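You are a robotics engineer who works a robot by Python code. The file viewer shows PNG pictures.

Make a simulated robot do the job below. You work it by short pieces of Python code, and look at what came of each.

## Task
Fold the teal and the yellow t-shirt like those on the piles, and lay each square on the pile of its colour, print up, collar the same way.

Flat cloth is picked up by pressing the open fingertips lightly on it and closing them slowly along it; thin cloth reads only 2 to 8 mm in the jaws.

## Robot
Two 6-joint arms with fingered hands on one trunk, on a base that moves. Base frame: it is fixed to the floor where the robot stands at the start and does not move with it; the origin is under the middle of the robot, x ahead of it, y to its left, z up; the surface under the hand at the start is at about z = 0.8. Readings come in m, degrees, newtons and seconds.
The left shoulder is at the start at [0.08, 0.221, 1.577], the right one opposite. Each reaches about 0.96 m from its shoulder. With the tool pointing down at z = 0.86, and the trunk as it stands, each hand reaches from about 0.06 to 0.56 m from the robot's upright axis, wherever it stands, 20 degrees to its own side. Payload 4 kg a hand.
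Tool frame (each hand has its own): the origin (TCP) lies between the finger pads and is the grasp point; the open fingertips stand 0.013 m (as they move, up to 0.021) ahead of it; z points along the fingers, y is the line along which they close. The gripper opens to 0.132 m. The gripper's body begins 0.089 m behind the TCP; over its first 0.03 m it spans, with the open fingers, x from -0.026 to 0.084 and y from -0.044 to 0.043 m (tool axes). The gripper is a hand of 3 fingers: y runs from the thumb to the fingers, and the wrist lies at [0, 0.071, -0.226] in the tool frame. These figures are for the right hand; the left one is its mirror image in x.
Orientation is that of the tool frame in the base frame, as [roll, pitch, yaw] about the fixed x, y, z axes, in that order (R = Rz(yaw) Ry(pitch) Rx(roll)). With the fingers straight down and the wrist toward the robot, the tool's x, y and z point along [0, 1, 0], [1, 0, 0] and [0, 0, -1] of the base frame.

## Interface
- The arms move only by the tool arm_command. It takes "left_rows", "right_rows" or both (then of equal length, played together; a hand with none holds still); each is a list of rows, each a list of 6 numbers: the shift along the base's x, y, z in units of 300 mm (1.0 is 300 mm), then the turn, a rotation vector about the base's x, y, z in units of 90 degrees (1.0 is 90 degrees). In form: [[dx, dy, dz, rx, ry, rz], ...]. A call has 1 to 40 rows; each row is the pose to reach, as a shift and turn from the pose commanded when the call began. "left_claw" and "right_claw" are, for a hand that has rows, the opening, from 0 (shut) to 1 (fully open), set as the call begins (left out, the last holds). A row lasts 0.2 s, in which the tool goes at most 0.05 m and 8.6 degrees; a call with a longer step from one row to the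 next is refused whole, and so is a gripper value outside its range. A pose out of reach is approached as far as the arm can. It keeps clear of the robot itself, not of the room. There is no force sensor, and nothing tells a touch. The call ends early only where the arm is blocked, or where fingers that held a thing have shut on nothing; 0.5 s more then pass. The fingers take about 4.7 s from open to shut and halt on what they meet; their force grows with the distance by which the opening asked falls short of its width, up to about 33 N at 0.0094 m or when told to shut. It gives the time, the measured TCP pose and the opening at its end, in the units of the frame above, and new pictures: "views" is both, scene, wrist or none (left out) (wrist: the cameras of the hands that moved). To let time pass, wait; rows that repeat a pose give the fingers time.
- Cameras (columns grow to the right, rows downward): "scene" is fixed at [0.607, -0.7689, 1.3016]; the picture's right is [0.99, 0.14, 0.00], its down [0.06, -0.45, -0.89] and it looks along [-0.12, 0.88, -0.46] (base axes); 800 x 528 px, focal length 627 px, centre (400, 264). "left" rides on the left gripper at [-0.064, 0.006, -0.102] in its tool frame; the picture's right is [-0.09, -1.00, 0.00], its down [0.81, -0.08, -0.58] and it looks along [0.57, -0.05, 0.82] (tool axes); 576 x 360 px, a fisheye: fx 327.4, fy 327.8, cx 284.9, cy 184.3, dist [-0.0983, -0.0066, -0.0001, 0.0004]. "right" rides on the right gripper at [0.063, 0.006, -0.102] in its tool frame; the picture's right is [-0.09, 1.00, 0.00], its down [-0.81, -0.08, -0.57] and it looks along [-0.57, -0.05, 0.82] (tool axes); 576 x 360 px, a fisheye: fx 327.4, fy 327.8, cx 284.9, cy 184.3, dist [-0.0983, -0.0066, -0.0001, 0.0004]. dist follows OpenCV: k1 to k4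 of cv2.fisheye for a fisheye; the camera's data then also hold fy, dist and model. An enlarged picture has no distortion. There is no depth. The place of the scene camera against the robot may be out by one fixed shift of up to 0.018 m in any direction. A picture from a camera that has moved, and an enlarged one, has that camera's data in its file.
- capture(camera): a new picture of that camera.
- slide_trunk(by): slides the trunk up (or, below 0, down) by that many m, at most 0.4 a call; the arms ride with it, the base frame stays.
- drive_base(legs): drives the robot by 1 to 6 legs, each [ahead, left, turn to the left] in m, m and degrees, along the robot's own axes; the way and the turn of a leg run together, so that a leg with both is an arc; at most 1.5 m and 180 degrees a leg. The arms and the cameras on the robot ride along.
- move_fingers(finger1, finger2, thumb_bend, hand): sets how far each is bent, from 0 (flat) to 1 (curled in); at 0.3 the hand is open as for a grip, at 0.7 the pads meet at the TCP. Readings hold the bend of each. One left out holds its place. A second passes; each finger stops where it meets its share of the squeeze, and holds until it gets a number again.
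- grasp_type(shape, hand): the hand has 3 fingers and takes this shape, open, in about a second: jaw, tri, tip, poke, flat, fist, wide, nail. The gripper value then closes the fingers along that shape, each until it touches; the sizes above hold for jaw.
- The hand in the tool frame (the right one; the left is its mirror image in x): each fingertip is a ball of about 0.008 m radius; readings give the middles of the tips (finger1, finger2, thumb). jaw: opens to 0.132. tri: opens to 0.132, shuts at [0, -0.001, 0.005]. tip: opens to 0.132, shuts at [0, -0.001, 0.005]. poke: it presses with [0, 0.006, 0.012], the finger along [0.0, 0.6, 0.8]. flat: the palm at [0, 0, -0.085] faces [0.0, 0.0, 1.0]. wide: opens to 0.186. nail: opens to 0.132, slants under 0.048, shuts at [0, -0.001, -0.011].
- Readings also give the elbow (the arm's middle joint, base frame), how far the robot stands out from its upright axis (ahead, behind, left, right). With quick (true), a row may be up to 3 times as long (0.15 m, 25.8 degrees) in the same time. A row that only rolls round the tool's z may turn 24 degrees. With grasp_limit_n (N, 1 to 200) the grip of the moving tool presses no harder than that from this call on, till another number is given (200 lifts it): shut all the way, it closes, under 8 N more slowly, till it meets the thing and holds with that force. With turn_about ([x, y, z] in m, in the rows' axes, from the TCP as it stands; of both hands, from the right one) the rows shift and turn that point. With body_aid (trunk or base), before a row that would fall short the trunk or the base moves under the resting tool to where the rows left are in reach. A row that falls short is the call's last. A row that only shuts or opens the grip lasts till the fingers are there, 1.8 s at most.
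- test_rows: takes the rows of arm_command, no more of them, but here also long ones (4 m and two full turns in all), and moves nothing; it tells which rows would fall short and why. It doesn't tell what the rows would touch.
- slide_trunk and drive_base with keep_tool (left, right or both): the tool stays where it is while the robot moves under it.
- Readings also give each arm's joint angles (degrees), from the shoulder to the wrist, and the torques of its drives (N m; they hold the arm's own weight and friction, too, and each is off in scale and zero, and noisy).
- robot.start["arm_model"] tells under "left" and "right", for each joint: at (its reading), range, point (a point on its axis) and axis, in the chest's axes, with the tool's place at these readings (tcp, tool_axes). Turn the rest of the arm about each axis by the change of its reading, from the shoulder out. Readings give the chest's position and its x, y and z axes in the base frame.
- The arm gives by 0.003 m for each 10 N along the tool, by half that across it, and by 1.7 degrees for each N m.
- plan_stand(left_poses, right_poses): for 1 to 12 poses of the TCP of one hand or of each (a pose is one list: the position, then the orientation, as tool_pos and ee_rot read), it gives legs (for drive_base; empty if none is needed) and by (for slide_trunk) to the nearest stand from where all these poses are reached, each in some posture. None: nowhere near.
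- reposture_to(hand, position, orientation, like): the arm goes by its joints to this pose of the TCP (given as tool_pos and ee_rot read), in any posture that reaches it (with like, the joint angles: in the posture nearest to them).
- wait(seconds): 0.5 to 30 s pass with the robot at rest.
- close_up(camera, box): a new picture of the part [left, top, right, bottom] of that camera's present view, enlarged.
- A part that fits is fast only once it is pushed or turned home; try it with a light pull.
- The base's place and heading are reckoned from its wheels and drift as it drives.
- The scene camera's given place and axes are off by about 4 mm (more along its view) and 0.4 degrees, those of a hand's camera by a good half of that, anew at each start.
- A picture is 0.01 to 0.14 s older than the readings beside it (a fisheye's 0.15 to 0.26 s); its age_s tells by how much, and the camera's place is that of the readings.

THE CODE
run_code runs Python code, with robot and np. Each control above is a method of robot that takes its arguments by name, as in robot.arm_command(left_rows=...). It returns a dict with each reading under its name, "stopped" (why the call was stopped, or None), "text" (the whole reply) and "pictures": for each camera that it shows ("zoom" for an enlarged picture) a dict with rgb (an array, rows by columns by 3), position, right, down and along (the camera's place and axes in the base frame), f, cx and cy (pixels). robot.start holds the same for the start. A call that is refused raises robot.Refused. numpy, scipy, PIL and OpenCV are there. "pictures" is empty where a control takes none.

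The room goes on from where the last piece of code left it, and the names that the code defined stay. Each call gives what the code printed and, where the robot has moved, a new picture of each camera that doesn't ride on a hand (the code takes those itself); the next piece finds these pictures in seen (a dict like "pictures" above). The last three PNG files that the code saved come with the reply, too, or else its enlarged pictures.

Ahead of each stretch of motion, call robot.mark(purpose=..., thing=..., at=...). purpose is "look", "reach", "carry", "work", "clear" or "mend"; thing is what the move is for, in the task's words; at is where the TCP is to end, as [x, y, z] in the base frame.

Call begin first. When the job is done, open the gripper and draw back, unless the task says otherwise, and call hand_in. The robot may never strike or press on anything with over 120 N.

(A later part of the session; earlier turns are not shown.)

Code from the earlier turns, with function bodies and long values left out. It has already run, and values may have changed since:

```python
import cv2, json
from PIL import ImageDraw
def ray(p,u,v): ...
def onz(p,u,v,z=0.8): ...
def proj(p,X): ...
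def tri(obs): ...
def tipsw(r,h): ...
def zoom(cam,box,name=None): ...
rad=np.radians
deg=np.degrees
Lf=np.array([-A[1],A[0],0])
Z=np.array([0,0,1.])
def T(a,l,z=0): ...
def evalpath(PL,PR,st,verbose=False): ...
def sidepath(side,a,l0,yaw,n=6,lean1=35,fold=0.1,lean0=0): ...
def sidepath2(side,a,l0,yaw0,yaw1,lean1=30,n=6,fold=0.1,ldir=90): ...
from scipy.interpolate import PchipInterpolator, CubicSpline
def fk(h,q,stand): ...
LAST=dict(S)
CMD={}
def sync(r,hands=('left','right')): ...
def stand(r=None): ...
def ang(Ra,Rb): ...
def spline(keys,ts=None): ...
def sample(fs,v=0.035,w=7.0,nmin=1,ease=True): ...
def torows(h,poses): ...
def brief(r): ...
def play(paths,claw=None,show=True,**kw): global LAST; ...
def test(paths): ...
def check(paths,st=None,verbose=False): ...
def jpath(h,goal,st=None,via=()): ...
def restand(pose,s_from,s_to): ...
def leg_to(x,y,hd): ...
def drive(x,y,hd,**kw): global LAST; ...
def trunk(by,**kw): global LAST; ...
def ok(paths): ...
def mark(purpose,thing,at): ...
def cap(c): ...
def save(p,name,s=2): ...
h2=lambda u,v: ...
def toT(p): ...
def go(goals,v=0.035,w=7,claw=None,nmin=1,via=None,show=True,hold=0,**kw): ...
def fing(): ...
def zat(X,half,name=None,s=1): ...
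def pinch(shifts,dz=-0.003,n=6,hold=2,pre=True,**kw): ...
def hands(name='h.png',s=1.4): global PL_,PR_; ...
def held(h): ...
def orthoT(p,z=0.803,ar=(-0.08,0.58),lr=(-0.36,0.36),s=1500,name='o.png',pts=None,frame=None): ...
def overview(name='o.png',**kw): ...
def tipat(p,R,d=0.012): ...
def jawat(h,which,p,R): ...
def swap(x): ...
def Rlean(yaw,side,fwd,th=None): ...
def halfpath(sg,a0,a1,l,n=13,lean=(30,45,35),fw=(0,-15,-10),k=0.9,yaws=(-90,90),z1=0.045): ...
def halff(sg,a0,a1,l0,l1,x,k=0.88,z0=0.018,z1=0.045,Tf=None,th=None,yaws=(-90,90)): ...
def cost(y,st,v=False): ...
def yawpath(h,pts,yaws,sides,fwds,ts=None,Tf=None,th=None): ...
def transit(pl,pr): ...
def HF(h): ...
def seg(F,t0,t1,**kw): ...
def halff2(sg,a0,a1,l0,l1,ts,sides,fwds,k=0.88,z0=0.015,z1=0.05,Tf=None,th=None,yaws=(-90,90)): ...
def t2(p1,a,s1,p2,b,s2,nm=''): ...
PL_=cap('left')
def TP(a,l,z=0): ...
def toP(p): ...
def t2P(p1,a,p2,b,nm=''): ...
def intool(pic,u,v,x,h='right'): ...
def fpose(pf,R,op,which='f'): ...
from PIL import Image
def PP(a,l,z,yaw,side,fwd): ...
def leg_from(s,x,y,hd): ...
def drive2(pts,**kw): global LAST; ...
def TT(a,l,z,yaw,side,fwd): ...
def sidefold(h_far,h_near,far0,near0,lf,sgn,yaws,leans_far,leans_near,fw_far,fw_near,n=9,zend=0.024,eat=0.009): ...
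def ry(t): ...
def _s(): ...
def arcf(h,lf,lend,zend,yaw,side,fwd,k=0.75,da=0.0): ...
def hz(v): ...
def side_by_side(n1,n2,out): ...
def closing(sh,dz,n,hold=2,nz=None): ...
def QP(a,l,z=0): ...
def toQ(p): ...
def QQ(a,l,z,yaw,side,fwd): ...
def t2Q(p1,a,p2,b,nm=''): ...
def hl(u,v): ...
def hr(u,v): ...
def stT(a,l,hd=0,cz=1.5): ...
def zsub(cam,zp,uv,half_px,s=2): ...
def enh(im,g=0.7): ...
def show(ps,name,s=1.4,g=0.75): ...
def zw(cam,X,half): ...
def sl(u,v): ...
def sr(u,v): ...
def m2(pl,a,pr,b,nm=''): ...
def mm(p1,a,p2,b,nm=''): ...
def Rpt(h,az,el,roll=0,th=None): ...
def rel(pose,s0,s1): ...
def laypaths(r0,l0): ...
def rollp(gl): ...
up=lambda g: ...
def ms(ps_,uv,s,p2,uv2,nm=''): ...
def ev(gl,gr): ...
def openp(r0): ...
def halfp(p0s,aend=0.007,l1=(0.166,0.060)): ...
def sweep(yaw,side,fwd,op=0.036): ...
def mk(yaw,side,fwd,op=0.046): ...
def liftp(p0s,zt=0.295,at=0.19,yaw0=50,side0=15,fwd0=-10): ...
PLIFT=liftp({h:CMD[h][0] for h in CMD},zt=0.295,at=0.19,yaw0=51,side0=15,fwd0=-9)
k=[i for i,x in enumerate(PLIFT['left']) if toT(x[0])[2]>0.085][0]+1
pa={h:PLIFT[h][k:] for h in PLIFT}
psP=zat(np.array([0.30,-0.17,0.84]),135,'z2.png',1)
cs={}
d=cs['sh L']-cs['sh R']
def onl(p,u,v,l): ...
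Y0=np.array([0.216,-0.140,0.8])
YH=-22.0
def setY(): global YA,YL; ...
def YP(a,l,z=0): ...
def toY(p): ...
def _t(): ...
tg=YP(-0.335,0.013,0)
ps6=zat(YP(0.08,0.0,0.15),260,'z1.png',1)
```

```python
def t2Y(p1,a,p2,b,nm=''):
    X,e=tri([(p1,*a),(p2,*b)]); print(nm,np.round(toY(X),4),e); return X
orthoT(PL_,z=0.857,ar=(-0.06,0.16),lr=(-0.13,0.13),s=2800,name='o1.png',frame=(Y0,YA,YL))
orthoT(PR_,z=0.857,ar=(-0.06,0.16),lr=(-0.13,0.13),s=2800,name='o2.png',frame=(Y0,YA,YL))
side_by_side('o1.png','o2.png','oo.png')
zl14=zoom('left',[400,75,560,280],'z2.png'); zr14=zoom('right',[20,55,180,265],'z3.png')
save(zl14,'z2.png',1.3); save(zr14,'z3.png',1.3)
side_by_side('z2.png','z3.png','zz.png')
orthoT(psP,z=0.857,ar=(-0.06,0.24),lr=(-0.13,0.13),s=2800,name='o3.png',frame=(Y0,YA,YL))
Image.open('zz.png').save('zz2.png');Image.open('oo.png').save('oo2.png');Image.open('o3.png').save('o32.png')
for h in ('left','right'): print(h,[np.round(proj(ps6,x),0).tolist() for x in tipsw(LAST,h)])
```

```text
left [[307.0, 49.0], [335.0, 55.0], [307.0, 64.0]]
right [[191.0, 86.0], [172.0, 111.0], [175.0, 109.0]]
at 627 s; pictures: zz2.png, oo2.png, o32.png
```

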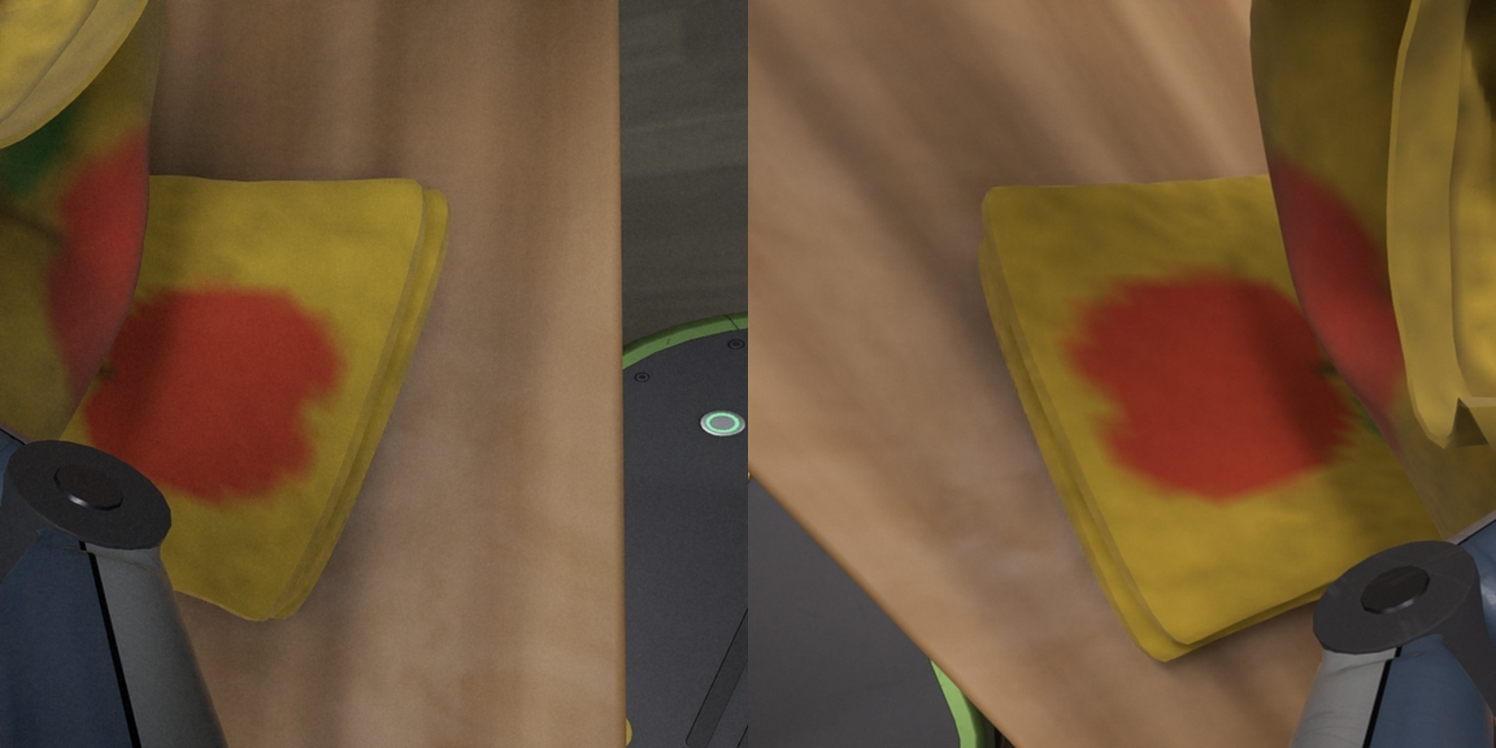

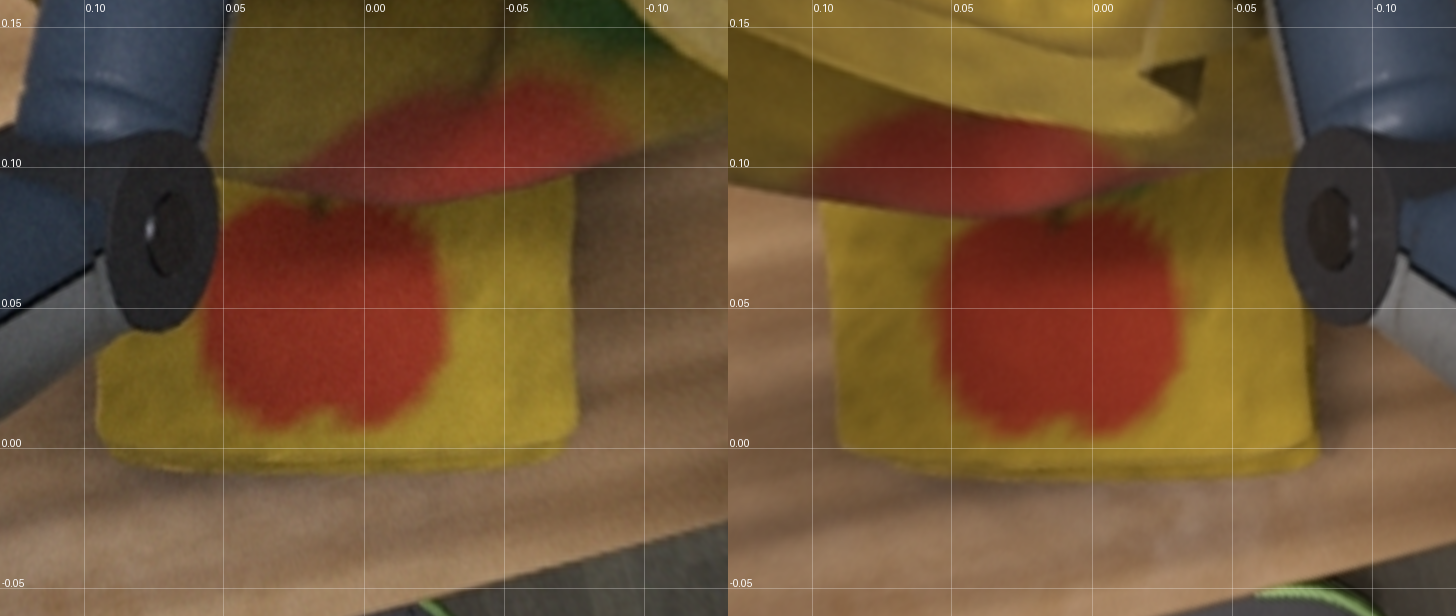

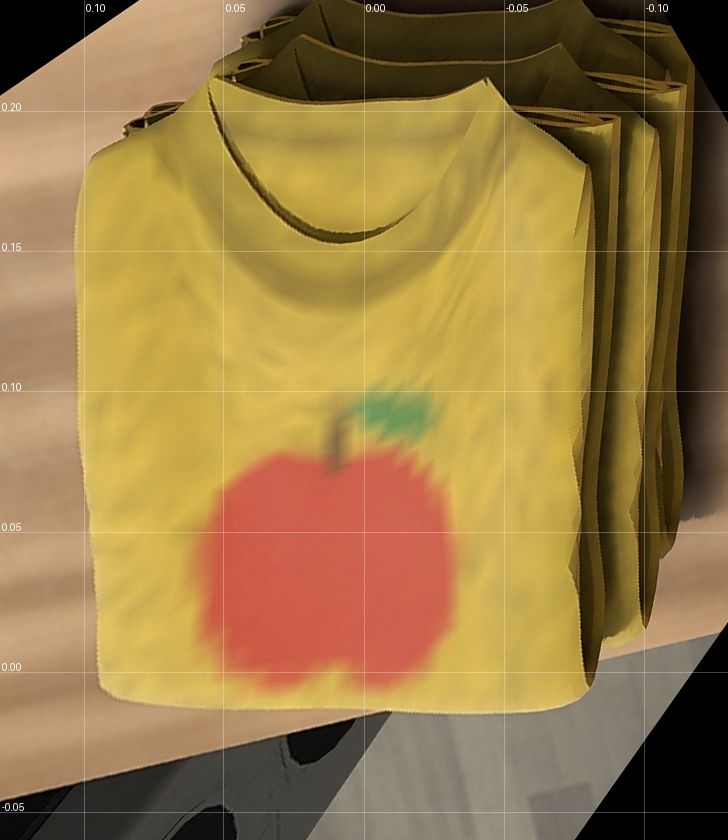

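```python
SOFF=YA*0.0095+YL*0.002
Y0=Y0+YA*(-0.004)+YL*0.011; YH=-21.7; setY()
def rayd(p,u,v):
    dd=ray(p,u,v); return dd[1] if isinstance(dd,tuple) else dd
def onlY(p,u,v,l,off=SOFF):
    o=np.array(p['position'])+off; dd=rayd(p,u,v); t=(l-toY(o)[1])/(dd@YL); return toY(o+dd*t)
print([np.round(toY(CMD[h][0]),3) for h in CMD])
print('bottom R',np.round(onlY(ps6,203,322,-0.095),3),'bottom L',np.round(onlY(ps6,377,232,0.075),3))
print('pile fold R',np.round(onlY(ps6,154,385,-0.087),3),'pile fold L',np.round(onlY(ps6,315,290,0.085),3))
HS=0.0605
def _t():
    fs={}
    for h,s in (('left',1),('right',-1)):
        pts=[CMD[h][0]]+[YP(a,s*HS-0.001,z) for a,z in ((0.0,0.268),(-0.027,0.24),(-0.034,0.217))]
        fs[h]=yawpath(h,pts,s*np.array([0,0,0,0])+np.array([-0.8,-0.3,0,0]),s*np.array([33,32,31,30]),[-50,-50,-49,-48],ts=[0,0.58,0.85,1],th=YH)
    return sample(fs,0.02,6)
pa=_t(); print(len(pa['left']),check(pa)); assert ok(pa)
mark('carry','yellow t-shirt: lay it on the yellow pile',YP(0.158,-HS,0.088))
play(pa); print(held('left'),held('right'))
hands(); ps6=zat(YP(0.06,0.0,0.12),200,'z1.png',1)
```

```text
[array([0.07 , 0.049, 0.295]), array([ 0.069, -0.072,  0.296])]
bottom R [ 0.098 -0.095  0.148] bottom L [0.101 0.075 0.142]
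pile fold R [ 0.006 -0.087  0.056] pile fold L [0.003 0.085 0.052]
9 (np.float64(14.7), np.float64(0.042), np.float64(3.5))
t 629.7 stopped None base [-0.0894, -0.0007, -22.6] chest z 1.57
  left [0.2053, -0.0625, 1.0175] [127.8, 26.1, 55.2] w 0.0065 err mm [-1.5, -2.1, 0.5] 0.2 q [-26.2, -41.7, 0.0, 125.8, 23.6, -66.6, 10.6]
  right [0.16, -0.1746, 1.0171] [127.8, -26.5, 81.5] w 0.0015 err mm [-2.1, -1.7, 0.1] 0.3 q [-20.6, -41.6, 0.0, 125.5, 26.0, -69.5, 3.4]
0.0181 0.0169
at 630 s; pictures: scene, h.png, z1.png
```

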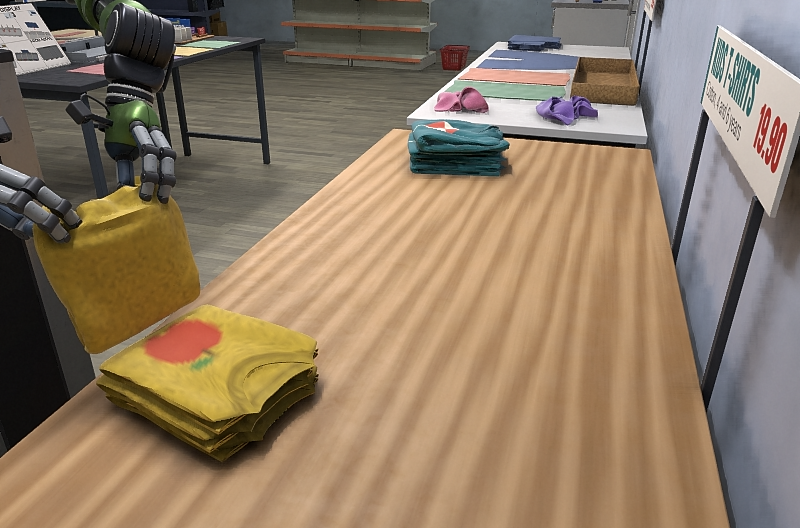

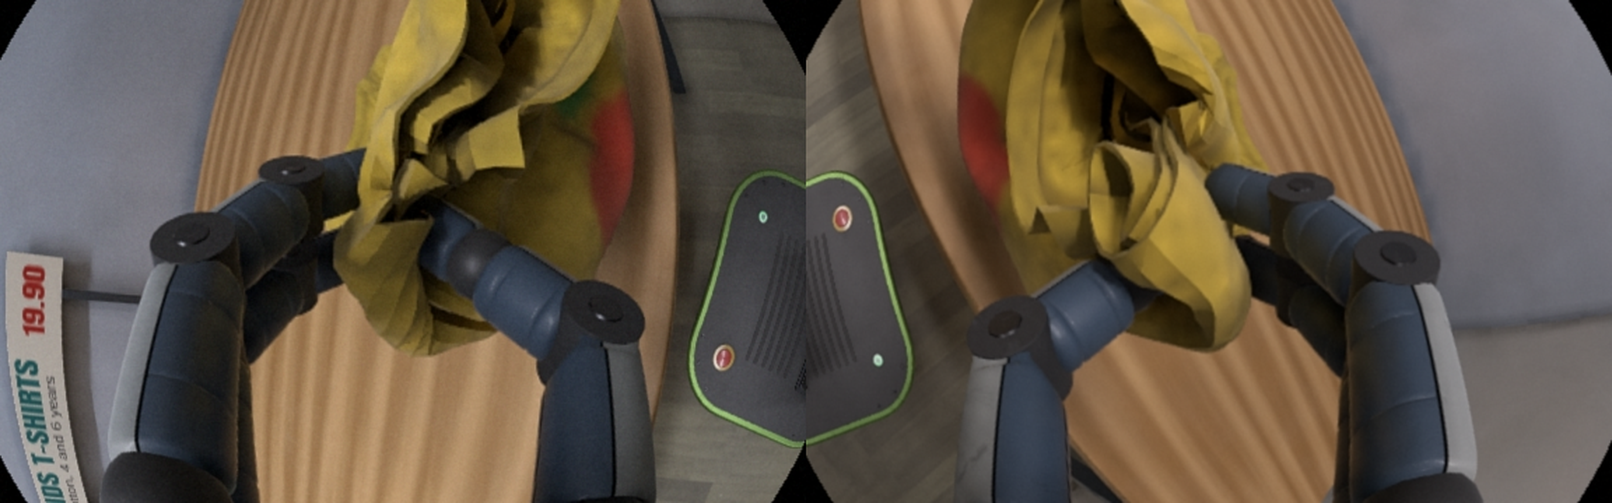

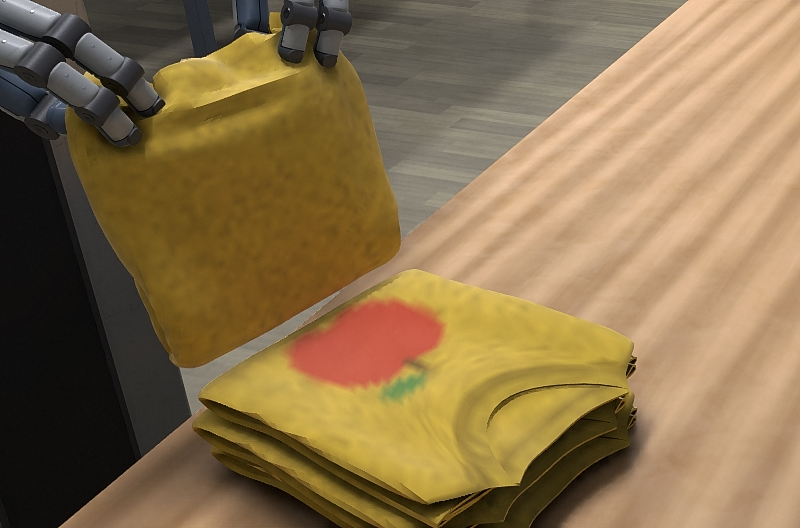

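```python
print('bottom R',np.round(onlY(ps6,183,366,-0.085),3),'bottom L',np.round(onlY(ps6,394,255,0.085),3))
print('pile fold R',np.round(onlY(ps6,199,397,-0.087),3),'pile fold L',np.round(onlY(ps6,413,269,0.085),3))
t2Y(PL_,hl(604,238),PR_,hr(963,78),'apple left'); t2Y(PL_,hl(622,92),PR_,hr(1000,203),'apple right')
zl14=zoom('left',[300,10,480,240],'z2.png'); zr14=zoom('right',[90,10,270,240],'z3.png')
save(zl14,'z2.png',1.3); save(zr14,'z3.png',1.3)
side_by_side('z2.png','z3.png','zz.png')
def vortho(p,a0,a1,name,s=3000,lr=(-0.12,0.12),zr=(0.04,0.26)):
    # picture on the tilted plane of the hanging packet
    zz=zr[1]-np.arange(int((zr[1]-zr[0])*s))/s; ll=lr[1]-np.arange(int((lr[1]-lr[0])*s))/s
    aa=a0+(a1-a0)*(zz-0.07)/(0.21-0.07)
    X=Y0+aa[:,None,None]*YA+ll[None,:,None]*YL+zz[:,None,None]*Z
    uv=proj(p,X).astype(np.float32); I=Image.fromarray(cv2.remap(p['rgb'],uv[...,0],uv[...,1],cv2.INTER_CUBIC)); d=ImageDraw.Draw(I,'RGBA')
    for y in (-0.1,-0.05,0,0.05,0.1): c=(lr[1]-y)*s; d.line([(c,0),(c,I.height)],fill=(255,255,255,90)); d.text((c+2,2),str(y))
    for z in (0.05,0.1,0.15,0.2,0.25): r=(zr[1]-z)*s; d.line([(0,r),(I.width,r)],fill=(255,255,255,90)); d.text((2,r-11),str(z))
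    I.save(name)
psS=dict(ps6); psS['position']=np.array(ps6['position'])+SOFF
vortho(psS,0.006,-0.018,'o3.png')
Image.open('zz.png').save('zz2.png');Image.open('o3.png').save('o32.png')
```

```text
bottom R [-0.007 -0.085  0.072] bottom L [-0.01   0.085  0.063]
pile fold R [ 0.004 -0.087  0.054] pile fold L [0.008 0.085 0.056]
apple left [-0.0557  0.038   0.1091] [0.0015 0.0015]
apple right [-0.052  -0.0295  0.1183] [0.0018 0.0018]
at 630 s; pictures: o3.png, zz2.png, o32.png
```

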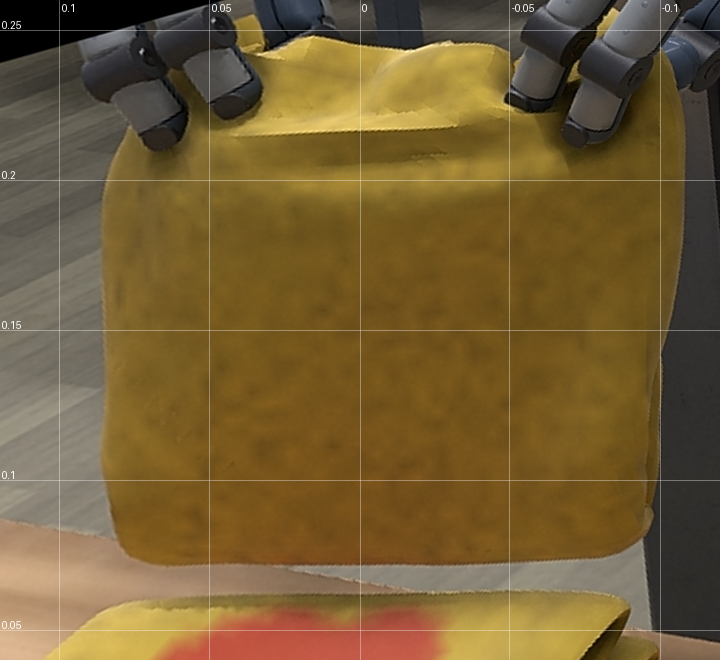

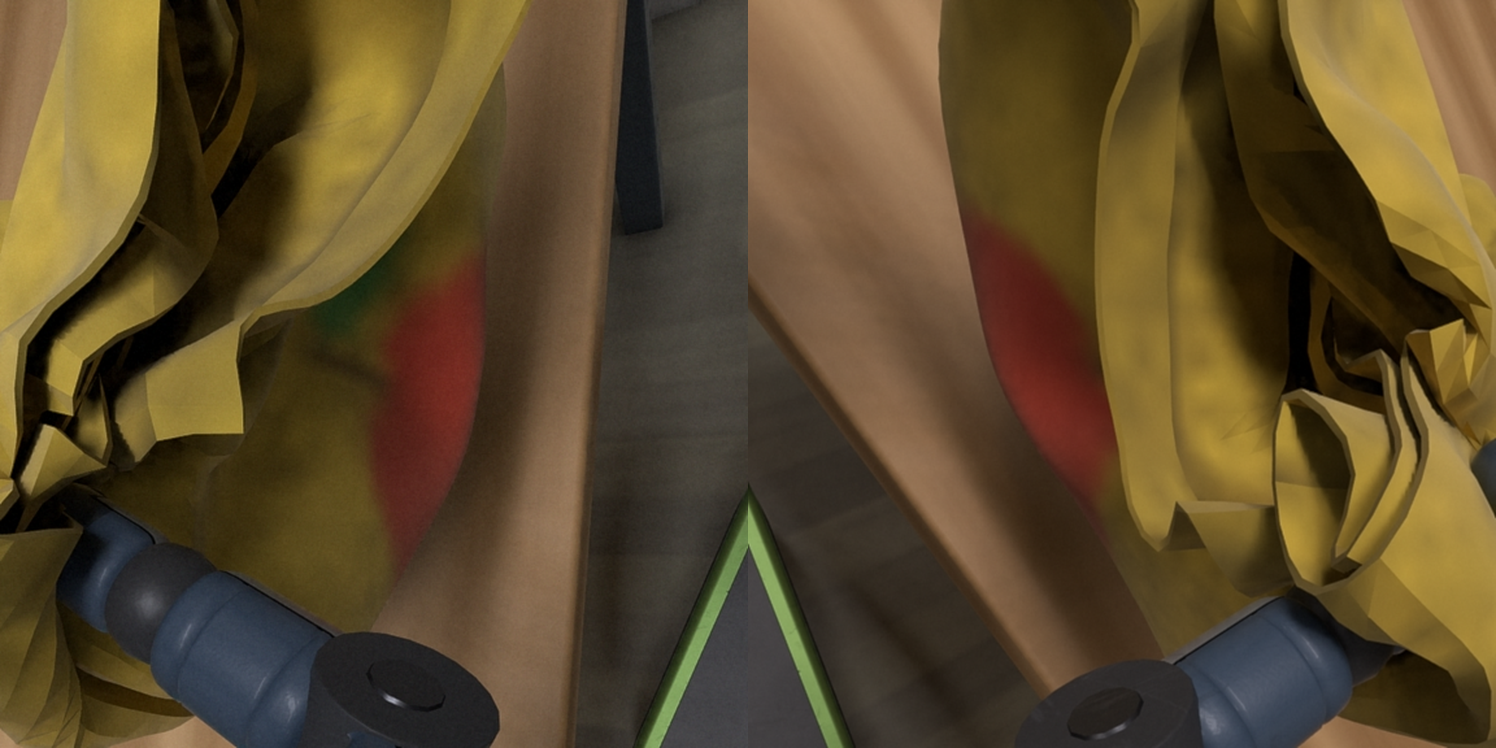

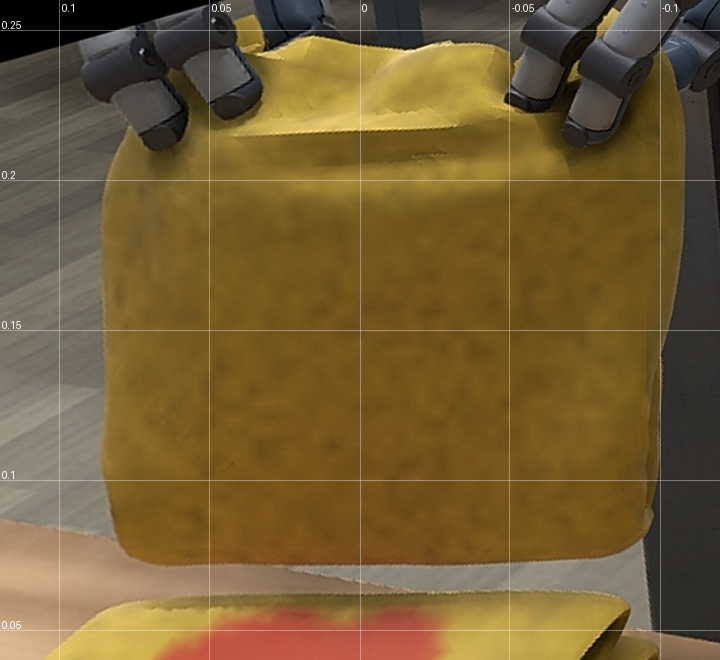

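```python
def _t():
    fs={}
    for h,s in (('left',1),('right',-1)):
        pts=[CMD[h][0]]+[YP(a,s*HS+0.001,z) for a,z in ((-0.018,0.204),(0.022,0.188),(0.076,0.155),(0.122,0.117),(0.138,0.103))]
        fs[h]=yawpath(h,pts,s*np.array([0,1,9,24,39,45]),s*np.array([30,30,31,33,33,35]),[-48,-47,-44,-36,-24,-16],ts=[0,0.12,0.33,0.62,0.88,1],th=YH)
    return sample(fs,0.02,5.5)
pa=_t(); print(len(pa['left']),check(pa)); assert ok(pa)
play(pa); print(held('left'),held('right'))
hands(); ps6=zat(YP(0.09,0.0,0.07),170,'z1.png',1)
```

```text
14 (np.float64(22.7), np.float64(0.042), np.float64(6.0))
t 633.5 stopped None base [-0.0894, -0.0007, -22.6] chest z 1.57
  left [0.3658, -0.1238, 0.9034] [-164.7, 35.7, 118.0] w 0.0061 err mm [-1.6, -1.6, 0.4] 0.3 q [2.1, 3.6, 0.0, 70.1, 57.8, -98.9, 25.1]
  right [0.3209, -0.2367, 0.9028] [-164.6, -35.6, 18.1] w 0.0015 err mm [-1.7, -2.1, -0.2] 0.3 q [1.6, 4.6, 0.0, 68.7, 57.5, -99.4, 24.5]
0.0169 0.0167
at 634 s; pictures: scene, h.png, z1.png
```

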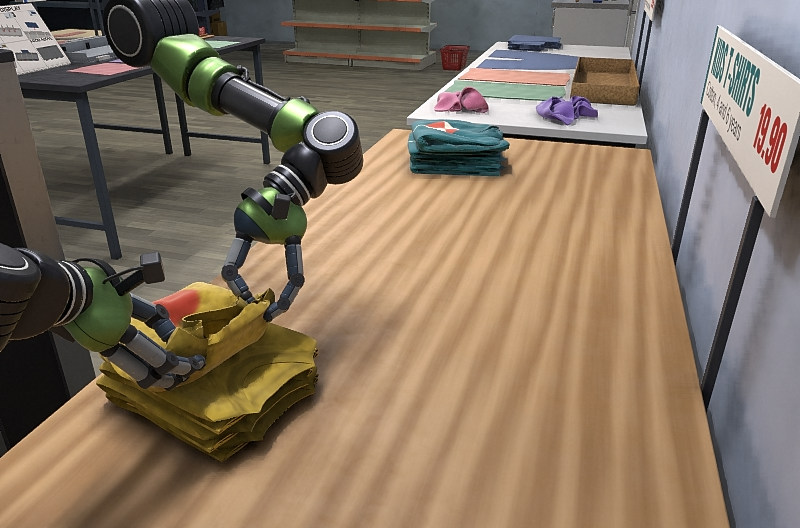

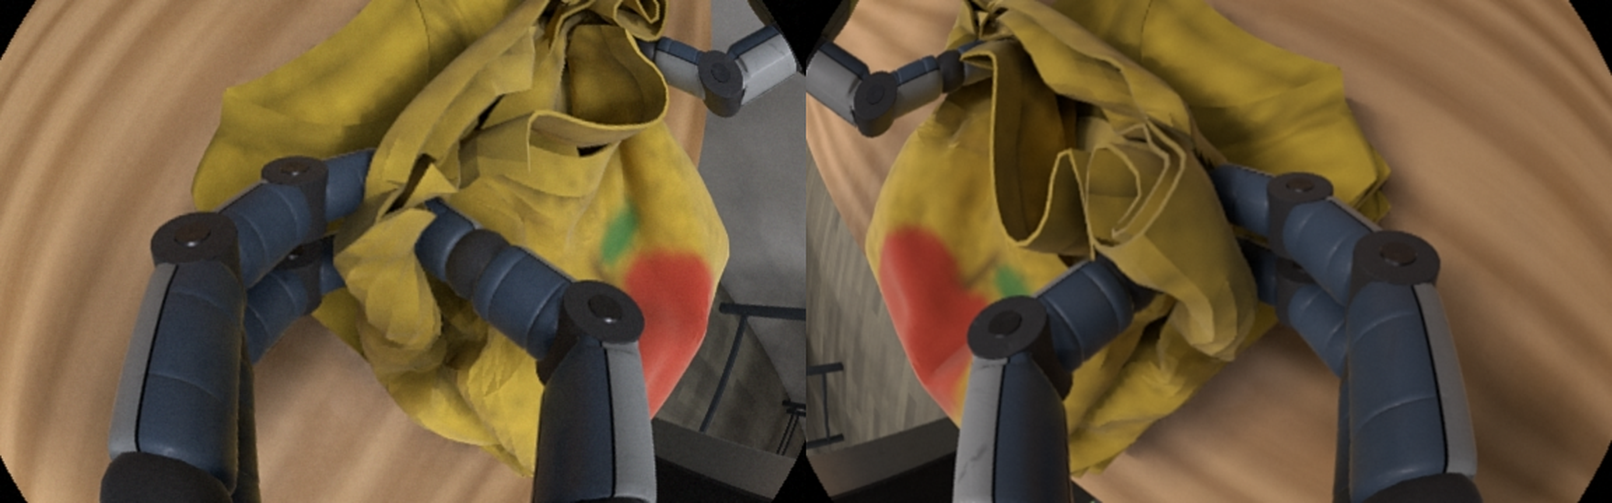

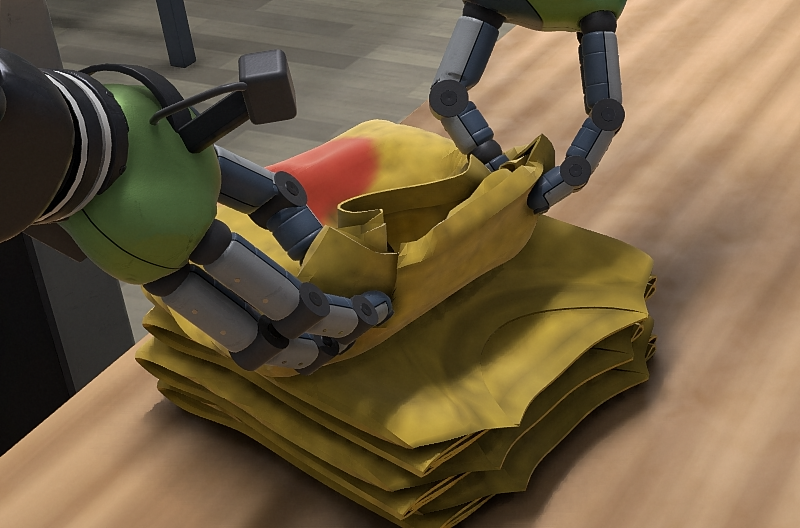

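```python
print('fold R',np.round(onlY(ps6,146,290,-0.087),3),'fold L',np.round(onlY(ps6,368,123,0.085),3))
print('pile fold R',np.round(onlY(ps6,143,322,-0.087),3), 'pile sh R',np.round(onlY(ps6,412,446,-0.087),3),'pile neck R',np.round(onlY(ps6,518,425,-0.052),3))
t2Y(PL_,hl(612,282),PR_,hr(970,284),'stem base'); t2Y(PL_,hl(632,208),PR_,hr(1025,298),'leaf')
t2Y(PL_,hl(528,113),PR_,hr(1071,150),'R neck tip'); t2Y(PL_,hl(526,163),PR_,hr(992,52),'L neck tip?')
t2Y(PL_,hl(226,90),PR_,hr(1150,40),'pile neck')
zl14=zoom('left',[330,60,576,360],'z2.png'); zr14=zoom('right',[0,60,246,360],'z3.png')
side_by_side('z2.png','z3.png','zz.png')
ps7=zat(YP(0.02,-0.07,0.07),60,'z1.png',1)
Image.open('zz.png').save('zz2.png');Image.open('z1.png').save('z12.png')
print([np.round(toY(x),3).tolist() for h in ('left','right') for x in tipsw(LAST,h)])
```

```text
fold R [ 0.014 -0.087  0.078] fold L [-0.008  0.085  0.086]
pile fold R [ 0.004 -0.087  0.055] pile sh R [ 0.191 -0.087  0.055] pile neck R [ 0.224 -0.052  0.055]
stem base [0.0543 0.0016 0.0823] [0.0039 0.0039]
leaf [ 0.0727 -0.0251  0.0865] [0.0011 0.0011]
R neck tip [ 0.1288 -0.0067  0.0929] [0.0047 0.0047]
L neck tip? [0.1319 0.0276 0.1229] [0.0019 0.0019]
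pile neck [0.1982 0.0496 0.0399] [0.0241 0.0241]
[[0.152, 0.056, 0.104], [0.138, 0.07, 0.091], [0.132, 0.054, 0.104], [0.153, -0.058, 0.104], [0.14, -0.073, 0.09], [0.133, -0.056, 0.103]]
at 636 s; pictures: z1.png, zz2.png, z12.png
```

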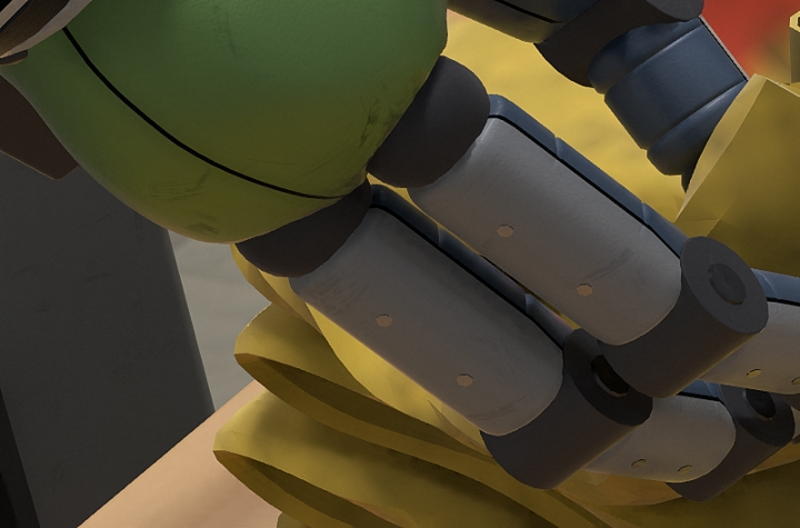

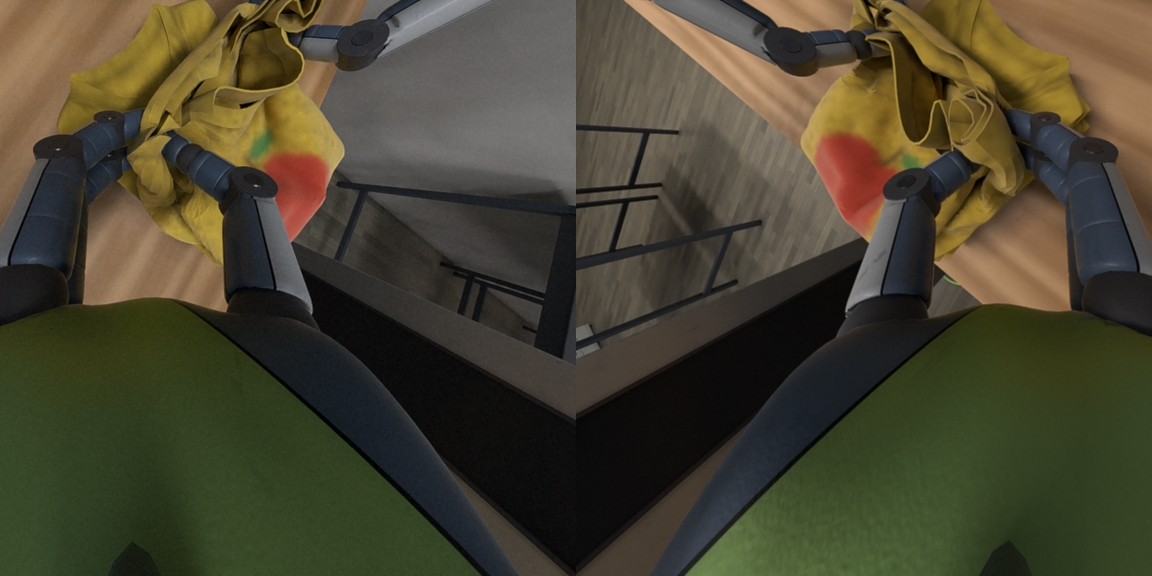

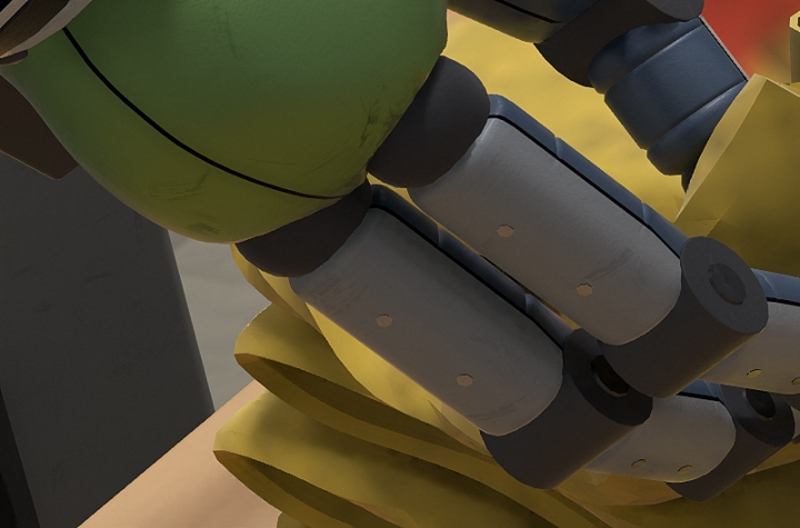

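```python
def _t():
    fs={}
    for h,s in (('left',1),('right',-1)):
        pts=[CMD[h][0]]+[YP(a,s*l+0.001,z) for a,l,z in ((0.154,0.062,0.097),(0.168,0.064,0.092))]
        fs[h]=yawpath(h,pts,s*np.array([45,49,52]),s*np.array([35,37,39]),[-16,-10,-4],th=YH)
    return sample(fs,0.012,4)
pa=_t(); print(len(pa['left']),check(pa)); assert ok(pa)
play(pa); print(held('left'),held('right'))
hands(); ps6=zat(YP(0.09,0.0,0.07),170,'z1.png',1)
print([np.round(toY(x),3).tolist() for h in ('left','right') for x in tipsw(LAST,h)])
```

```text
6 (np.float64(27.0), np.float64(0.051), np.float64(7.2))
t 638.6 stopped None base [-0.0894, -0.0007, -22.6] chest z 1.57
  left [0.3948, -0.1313, 0.8917] [-149.8, 26.0, 127.2] w 0.0061 err mm [-1.7, -1.3, -0.3] 0.3 q [4.1, 19.3, 0.0, 43.0, 61.9, -102.8, 27.5]
  right [0.3479, -0.2505, 0.8917] [-149.6, -25.8, 9.1] w 0.0015 err mm [-1.3, -1.5, -0.3] 0.2 q [3.3, 21.0, 0.0, 40.3, 61.4, -102.7, 26.6]
0.0169 0.0158
[[0.182, 0.061, 0.089], [0.164, 0.072, 0.079], [0.162, 0.058, 0.094], [0.183, -0.061, 0.089], [0.165, -0.073, 0.078], [0.164, -0.059, 0.093]]
at 639 s; pictures: scene, h.png, z1.png
```

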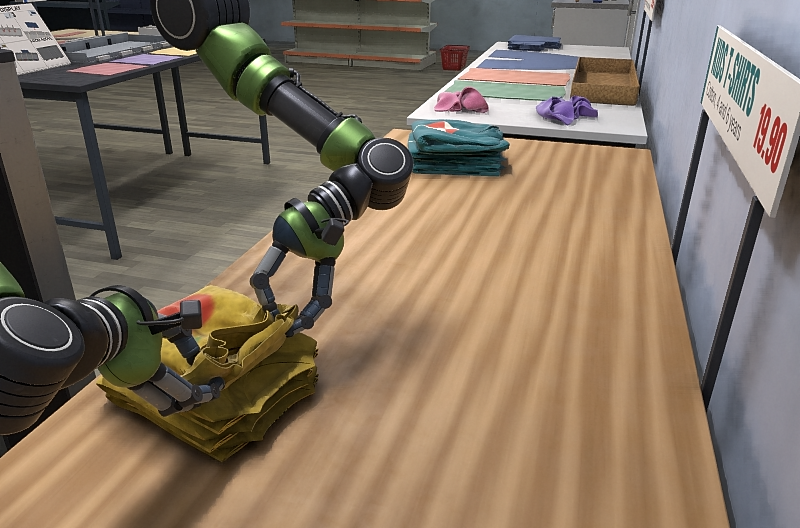

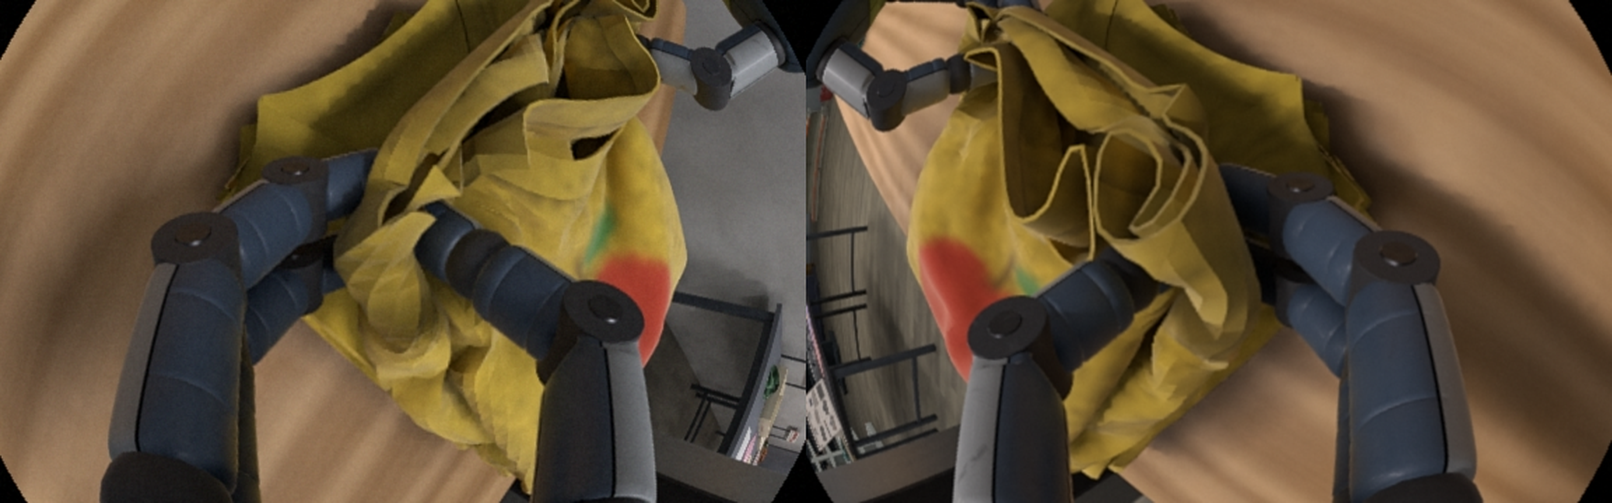

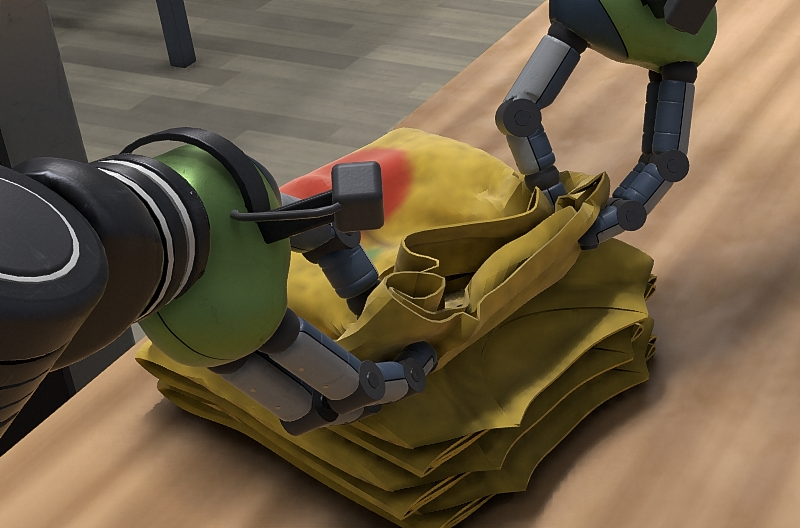

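```python
def _t():
    pa={}
    for h,s in (('left',1),('right',-1)):
        p,R=CMD[h]; op0=0.005 if s>0 else 0.001
        t0=toY(p+R@np.array([0,-op0/2-0.009,0.004])); 
        keys=[0,4,7,11,13,17]
        th=np.array([t0,t0+[0.004,s*0.004,0.0],t0+[0.010,s*0.014,-0.003],[0.188,s*0.098,0.089],[0.19,s*0.112,0.105],[0.175,s*0.10,0.165]])
        ori=np.array([[52,39,-4],[53,37,-4],[57,30,-5],[63,22,-6],[66,20,-8],[72,22,-14]],float)
        ft=PchipInterpolator(keys,th); fo=PchipInterpolator(keys,ori)
        rows=[]
        for i in range(1,18):
            op=min(0.032,op0+0.0056*max(i-0.5,0)); y,sd,fw=fo(i)
            rows.append(fpose(YP(*ft(i)),Rlean(s*y,s*sd,fw,th=YH),op,'t'))
            if s<0: 
                q=rows[-1]; print(i,np.round(toY(q[0]),3),[np.round(toY(q[0]+q[1]@[x,op/2+0.008,0.005]),3).tolist() for x in (-0.012,0.012)])
        pa[h]=rows
    return pa
pa=_t(); print(len(pa['left']),check(pa),ok(pa))
```

```text
1 [ 0.169 -0.064  0.091] [[0.167, -0.073, 0.078], [0.185, -0.062, 0.088]]
2 [ 0.172 -0.067  0.09 ] [[0.171, -0.077, 0.075], [0.19, -0.066, 0.086]]
3 [ 0.175 -0.07   0.089] [[0.176, -0.082, 0.073], [0.194, -0.071, 0.083]]
4 [ 0.178 -0.074  0.088] [[0.18, -0.088, 0.071], [0.199, -0.077, 0.081]]
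5 [ 0.181 -0.078  0.086] [[0.185, -0.095, 0.069], [0.204, -0.084, 0.078]]
6 [ 0.184 -0.084  0.085] [[0.189, -0.104, 0.066], [0.208, -0.093, 0.075]]
7 [ 0.186 -0.089  0.084] [[0.19, -0.11, 0.067], [0.21, -0.099, 0.075]]
8 [ 0.189 -0.095  0.085] [[0.192, -0.117, 0.068], [0.212, -0.106, 0.076]]
9 [ 0.193 -0.103  0.085] [[0.196, -0.125, 0.069], [0.216, -0.115, 0.076]]
10 [ 0.197 -0.112  0.085] [[0.199, -0.135, 0.07], [0.22, -0.125, 0.077]]
11 [ 0.199 -0.12   0.086] [[0.201, -0.143, 0.071], [0.222, -0.134, 0.077]]
12 [ 0.2   -0.13   0.091] [[0.201, -0.153, 0.077], [0.222, -0.144, 0.083]]
13 [ 0.2   -0.135  0.102] [[0.2, -0.159, 0.088], [0.222, -0.15, 0.095]]
14 [ 0.198 -0.135  0.114] [[0.198, -0.159, 0.1], [0.22, -0.151, 0.106]]
15 [ 0.195 -0.134  0.127] [[0.194, -0.157, 0.113], [0.216, -0.15, 0.12]]
16 [ 0.189 -0.131  0.144] [[0.188, -0.154, 0.129], [0.21, -0.147, 0.136]]
17 [ 0.183 -0.124  0.162] [[0.181, -0.146, 0.146], [0.203, -0.141, 0.154]]
17 (np.float64(23.6), np.float64(0.06), np.float64(5.8)) True
at 639 s; pictures: scene
```

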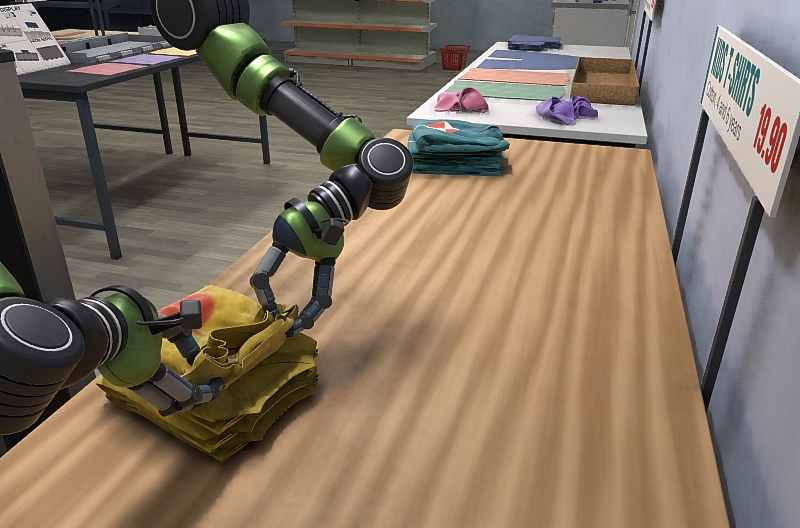

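```python
mark('clear','yellow t-shirt',pa['right'][-1][0])
play(pa,claw={'left':0.032,'right':0.032})
hands(); ps6=zat(YP(0.10,0.0,0.07),150,'z1.png',1)
```

```text
t 642.6 stopped None base [-0.0894, -0.0007, -22.6] chest z 1.57
  left [0.431, -0.0818, 0.9622] [-162.8, 19.6, 143.2] w 0.0319 err mm [-0.9, -1.1, 0.6] 0.3 q [7.4, 4.0, 0.0, 83.7, 58.7, -96.8, 60.1]
  right [0.3387, -0.3127, 0.962] [-162.8, -19.6, -6.9] w 0.0312 err mm [-1.6, -1.7, 0.4] 0.3 q [6.8, 4.9, 0.0, 82.4, 58.7, -97.4, 59.4]
at 643 s; pictures: scene, h.png, z1.png
```

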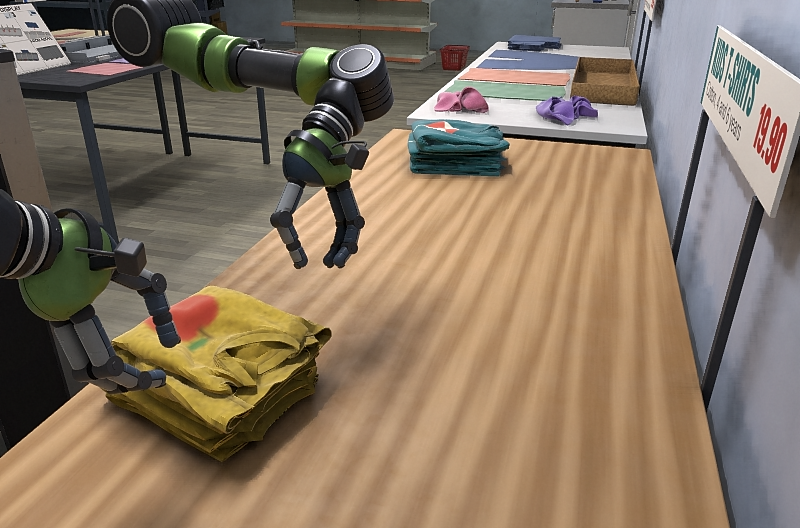

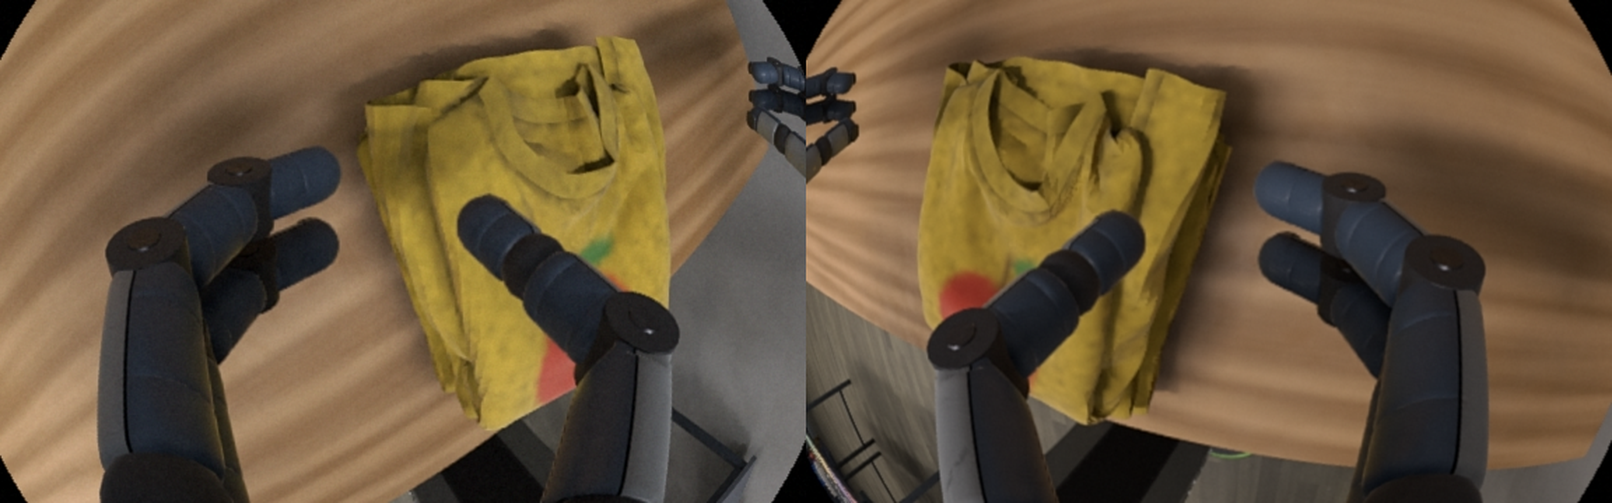

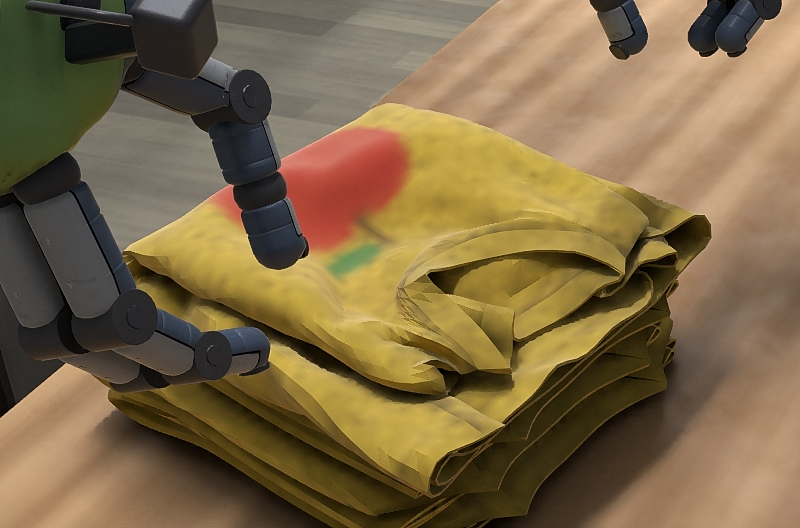

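```python
psS=dict(ps6); psS['position']=np.array(ps6['position'])+SOFF
orthoT(PL_,z=0.88,ar=(-0.03,0.26),lr=(-0.13,0.13),s=2300,name='o1.png',frame=(Y0,YA,YL))
orthoT(PR_,z=0.88,ar=(-0.03,0.26),lr=(-0.13,0.13),s=2300,name='o2.png',frame=(Y0,YA,YL))
orthoT(psS,z=0.88,ar=(-0.03,0.26),lr=(-0.13,0.13),s=2300,name='o3.png',frame=(Y0,YA,YL))
side_by_side('o1.png','o2.png','oo.png'); side_by_side('oo.png','o3.png','ooo.png')
zl14=zoom('left',[245,10,495,260],'z2.png'); zr14=zoom('right',[70,10,320,260],'z3.png')
save(zl14,'z2.png',1.3); save(zr14,'z3.png',1.3); side_by_side('z2.png','z3.png','zz.png')
Image.open('ooo.png').save('oo2.png'); Image.open('zz.png').save('zz2.png')
ps7=zat(YP(0.18,-0.01,0.075),80,'z1.png',1)
t2Y(PL_,hl(365,105),PR_,hr(946,66),'L hem corner'); t2Y(psS,(706,216),PL_,hl(365,105),'L hem corner')
t2Y(psS,(432,488),PR_,hr(1226,94),'R hem corner'); t2Y(PL_,hl(636,42),PR_,hr(1226,94),'R hem corner')
t2Y(psS,(512,370),PR_,hr(1100,92),'R neck tip'); t2Y(PL_,hl(578,64),PR_,hr(1100,92),'R neck tip')
t2Y(psS,(626,270),PL_,hl(487,80),'L neck tip'); t2Y(PL_,hl(487,80),PR_,hr(1003,69),'L neck tip')
t2Y(psS,(645,222),PL_,hl(429,128),'L shoulder'); t2Y(psS,(442,392),PR_,hr(1143,135),'R shoulder')
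t2Y(psS,(330,268),PL_,hl(613,240),'leaf tip'); t2Y(psS,(385,104),PL_,hl(487,428),'fold L'); t2Y(psS,(124,252),PR_,hr(1090,420),'fold R')
```

```text
L hem corner [0.2119 0.1008 0.0778] [0.004 0.004]
L hem corner [0.214  0.0991 0.0757] [0.0023 0.0023]
R hem corner [ 0.2184 -0.0936  0.0605] [0.0013 0.0013]
R hem corner [ 0.2223 -0.0949  0.0696] [0.0034 0.0034]
R neck tip [ 0.2053 -0.0311  0.0706] [0.0012 0.0012]
R neck tip [ 0.2099 -0.0303  0.0714] [0.0043 0.0043]
L neck tip [0.2126 0.0388 0.0802] [0.0016 0.0016]
L neck tip [0.2118 0.0386 0.0781] [0.0021 0.0021]
L shoulder [0.1963 0.0745 0.0801] [0.002 0.002]
R shoulder [ 0.1896 -0.0587  0.07  ] [0.001 0.001]
leaf tip [ 0.1024 -0.0292  0.0815] [0.0038 0.0038]
fold L [0.0234 0.0834 0.0889] [0.0028 0.0028]
fold R [ 0.0189 -0.0701  0.0876] [0.0027 0.0027]
at 643 s; pictures: oo2.png, zz2.png, z1.png
```

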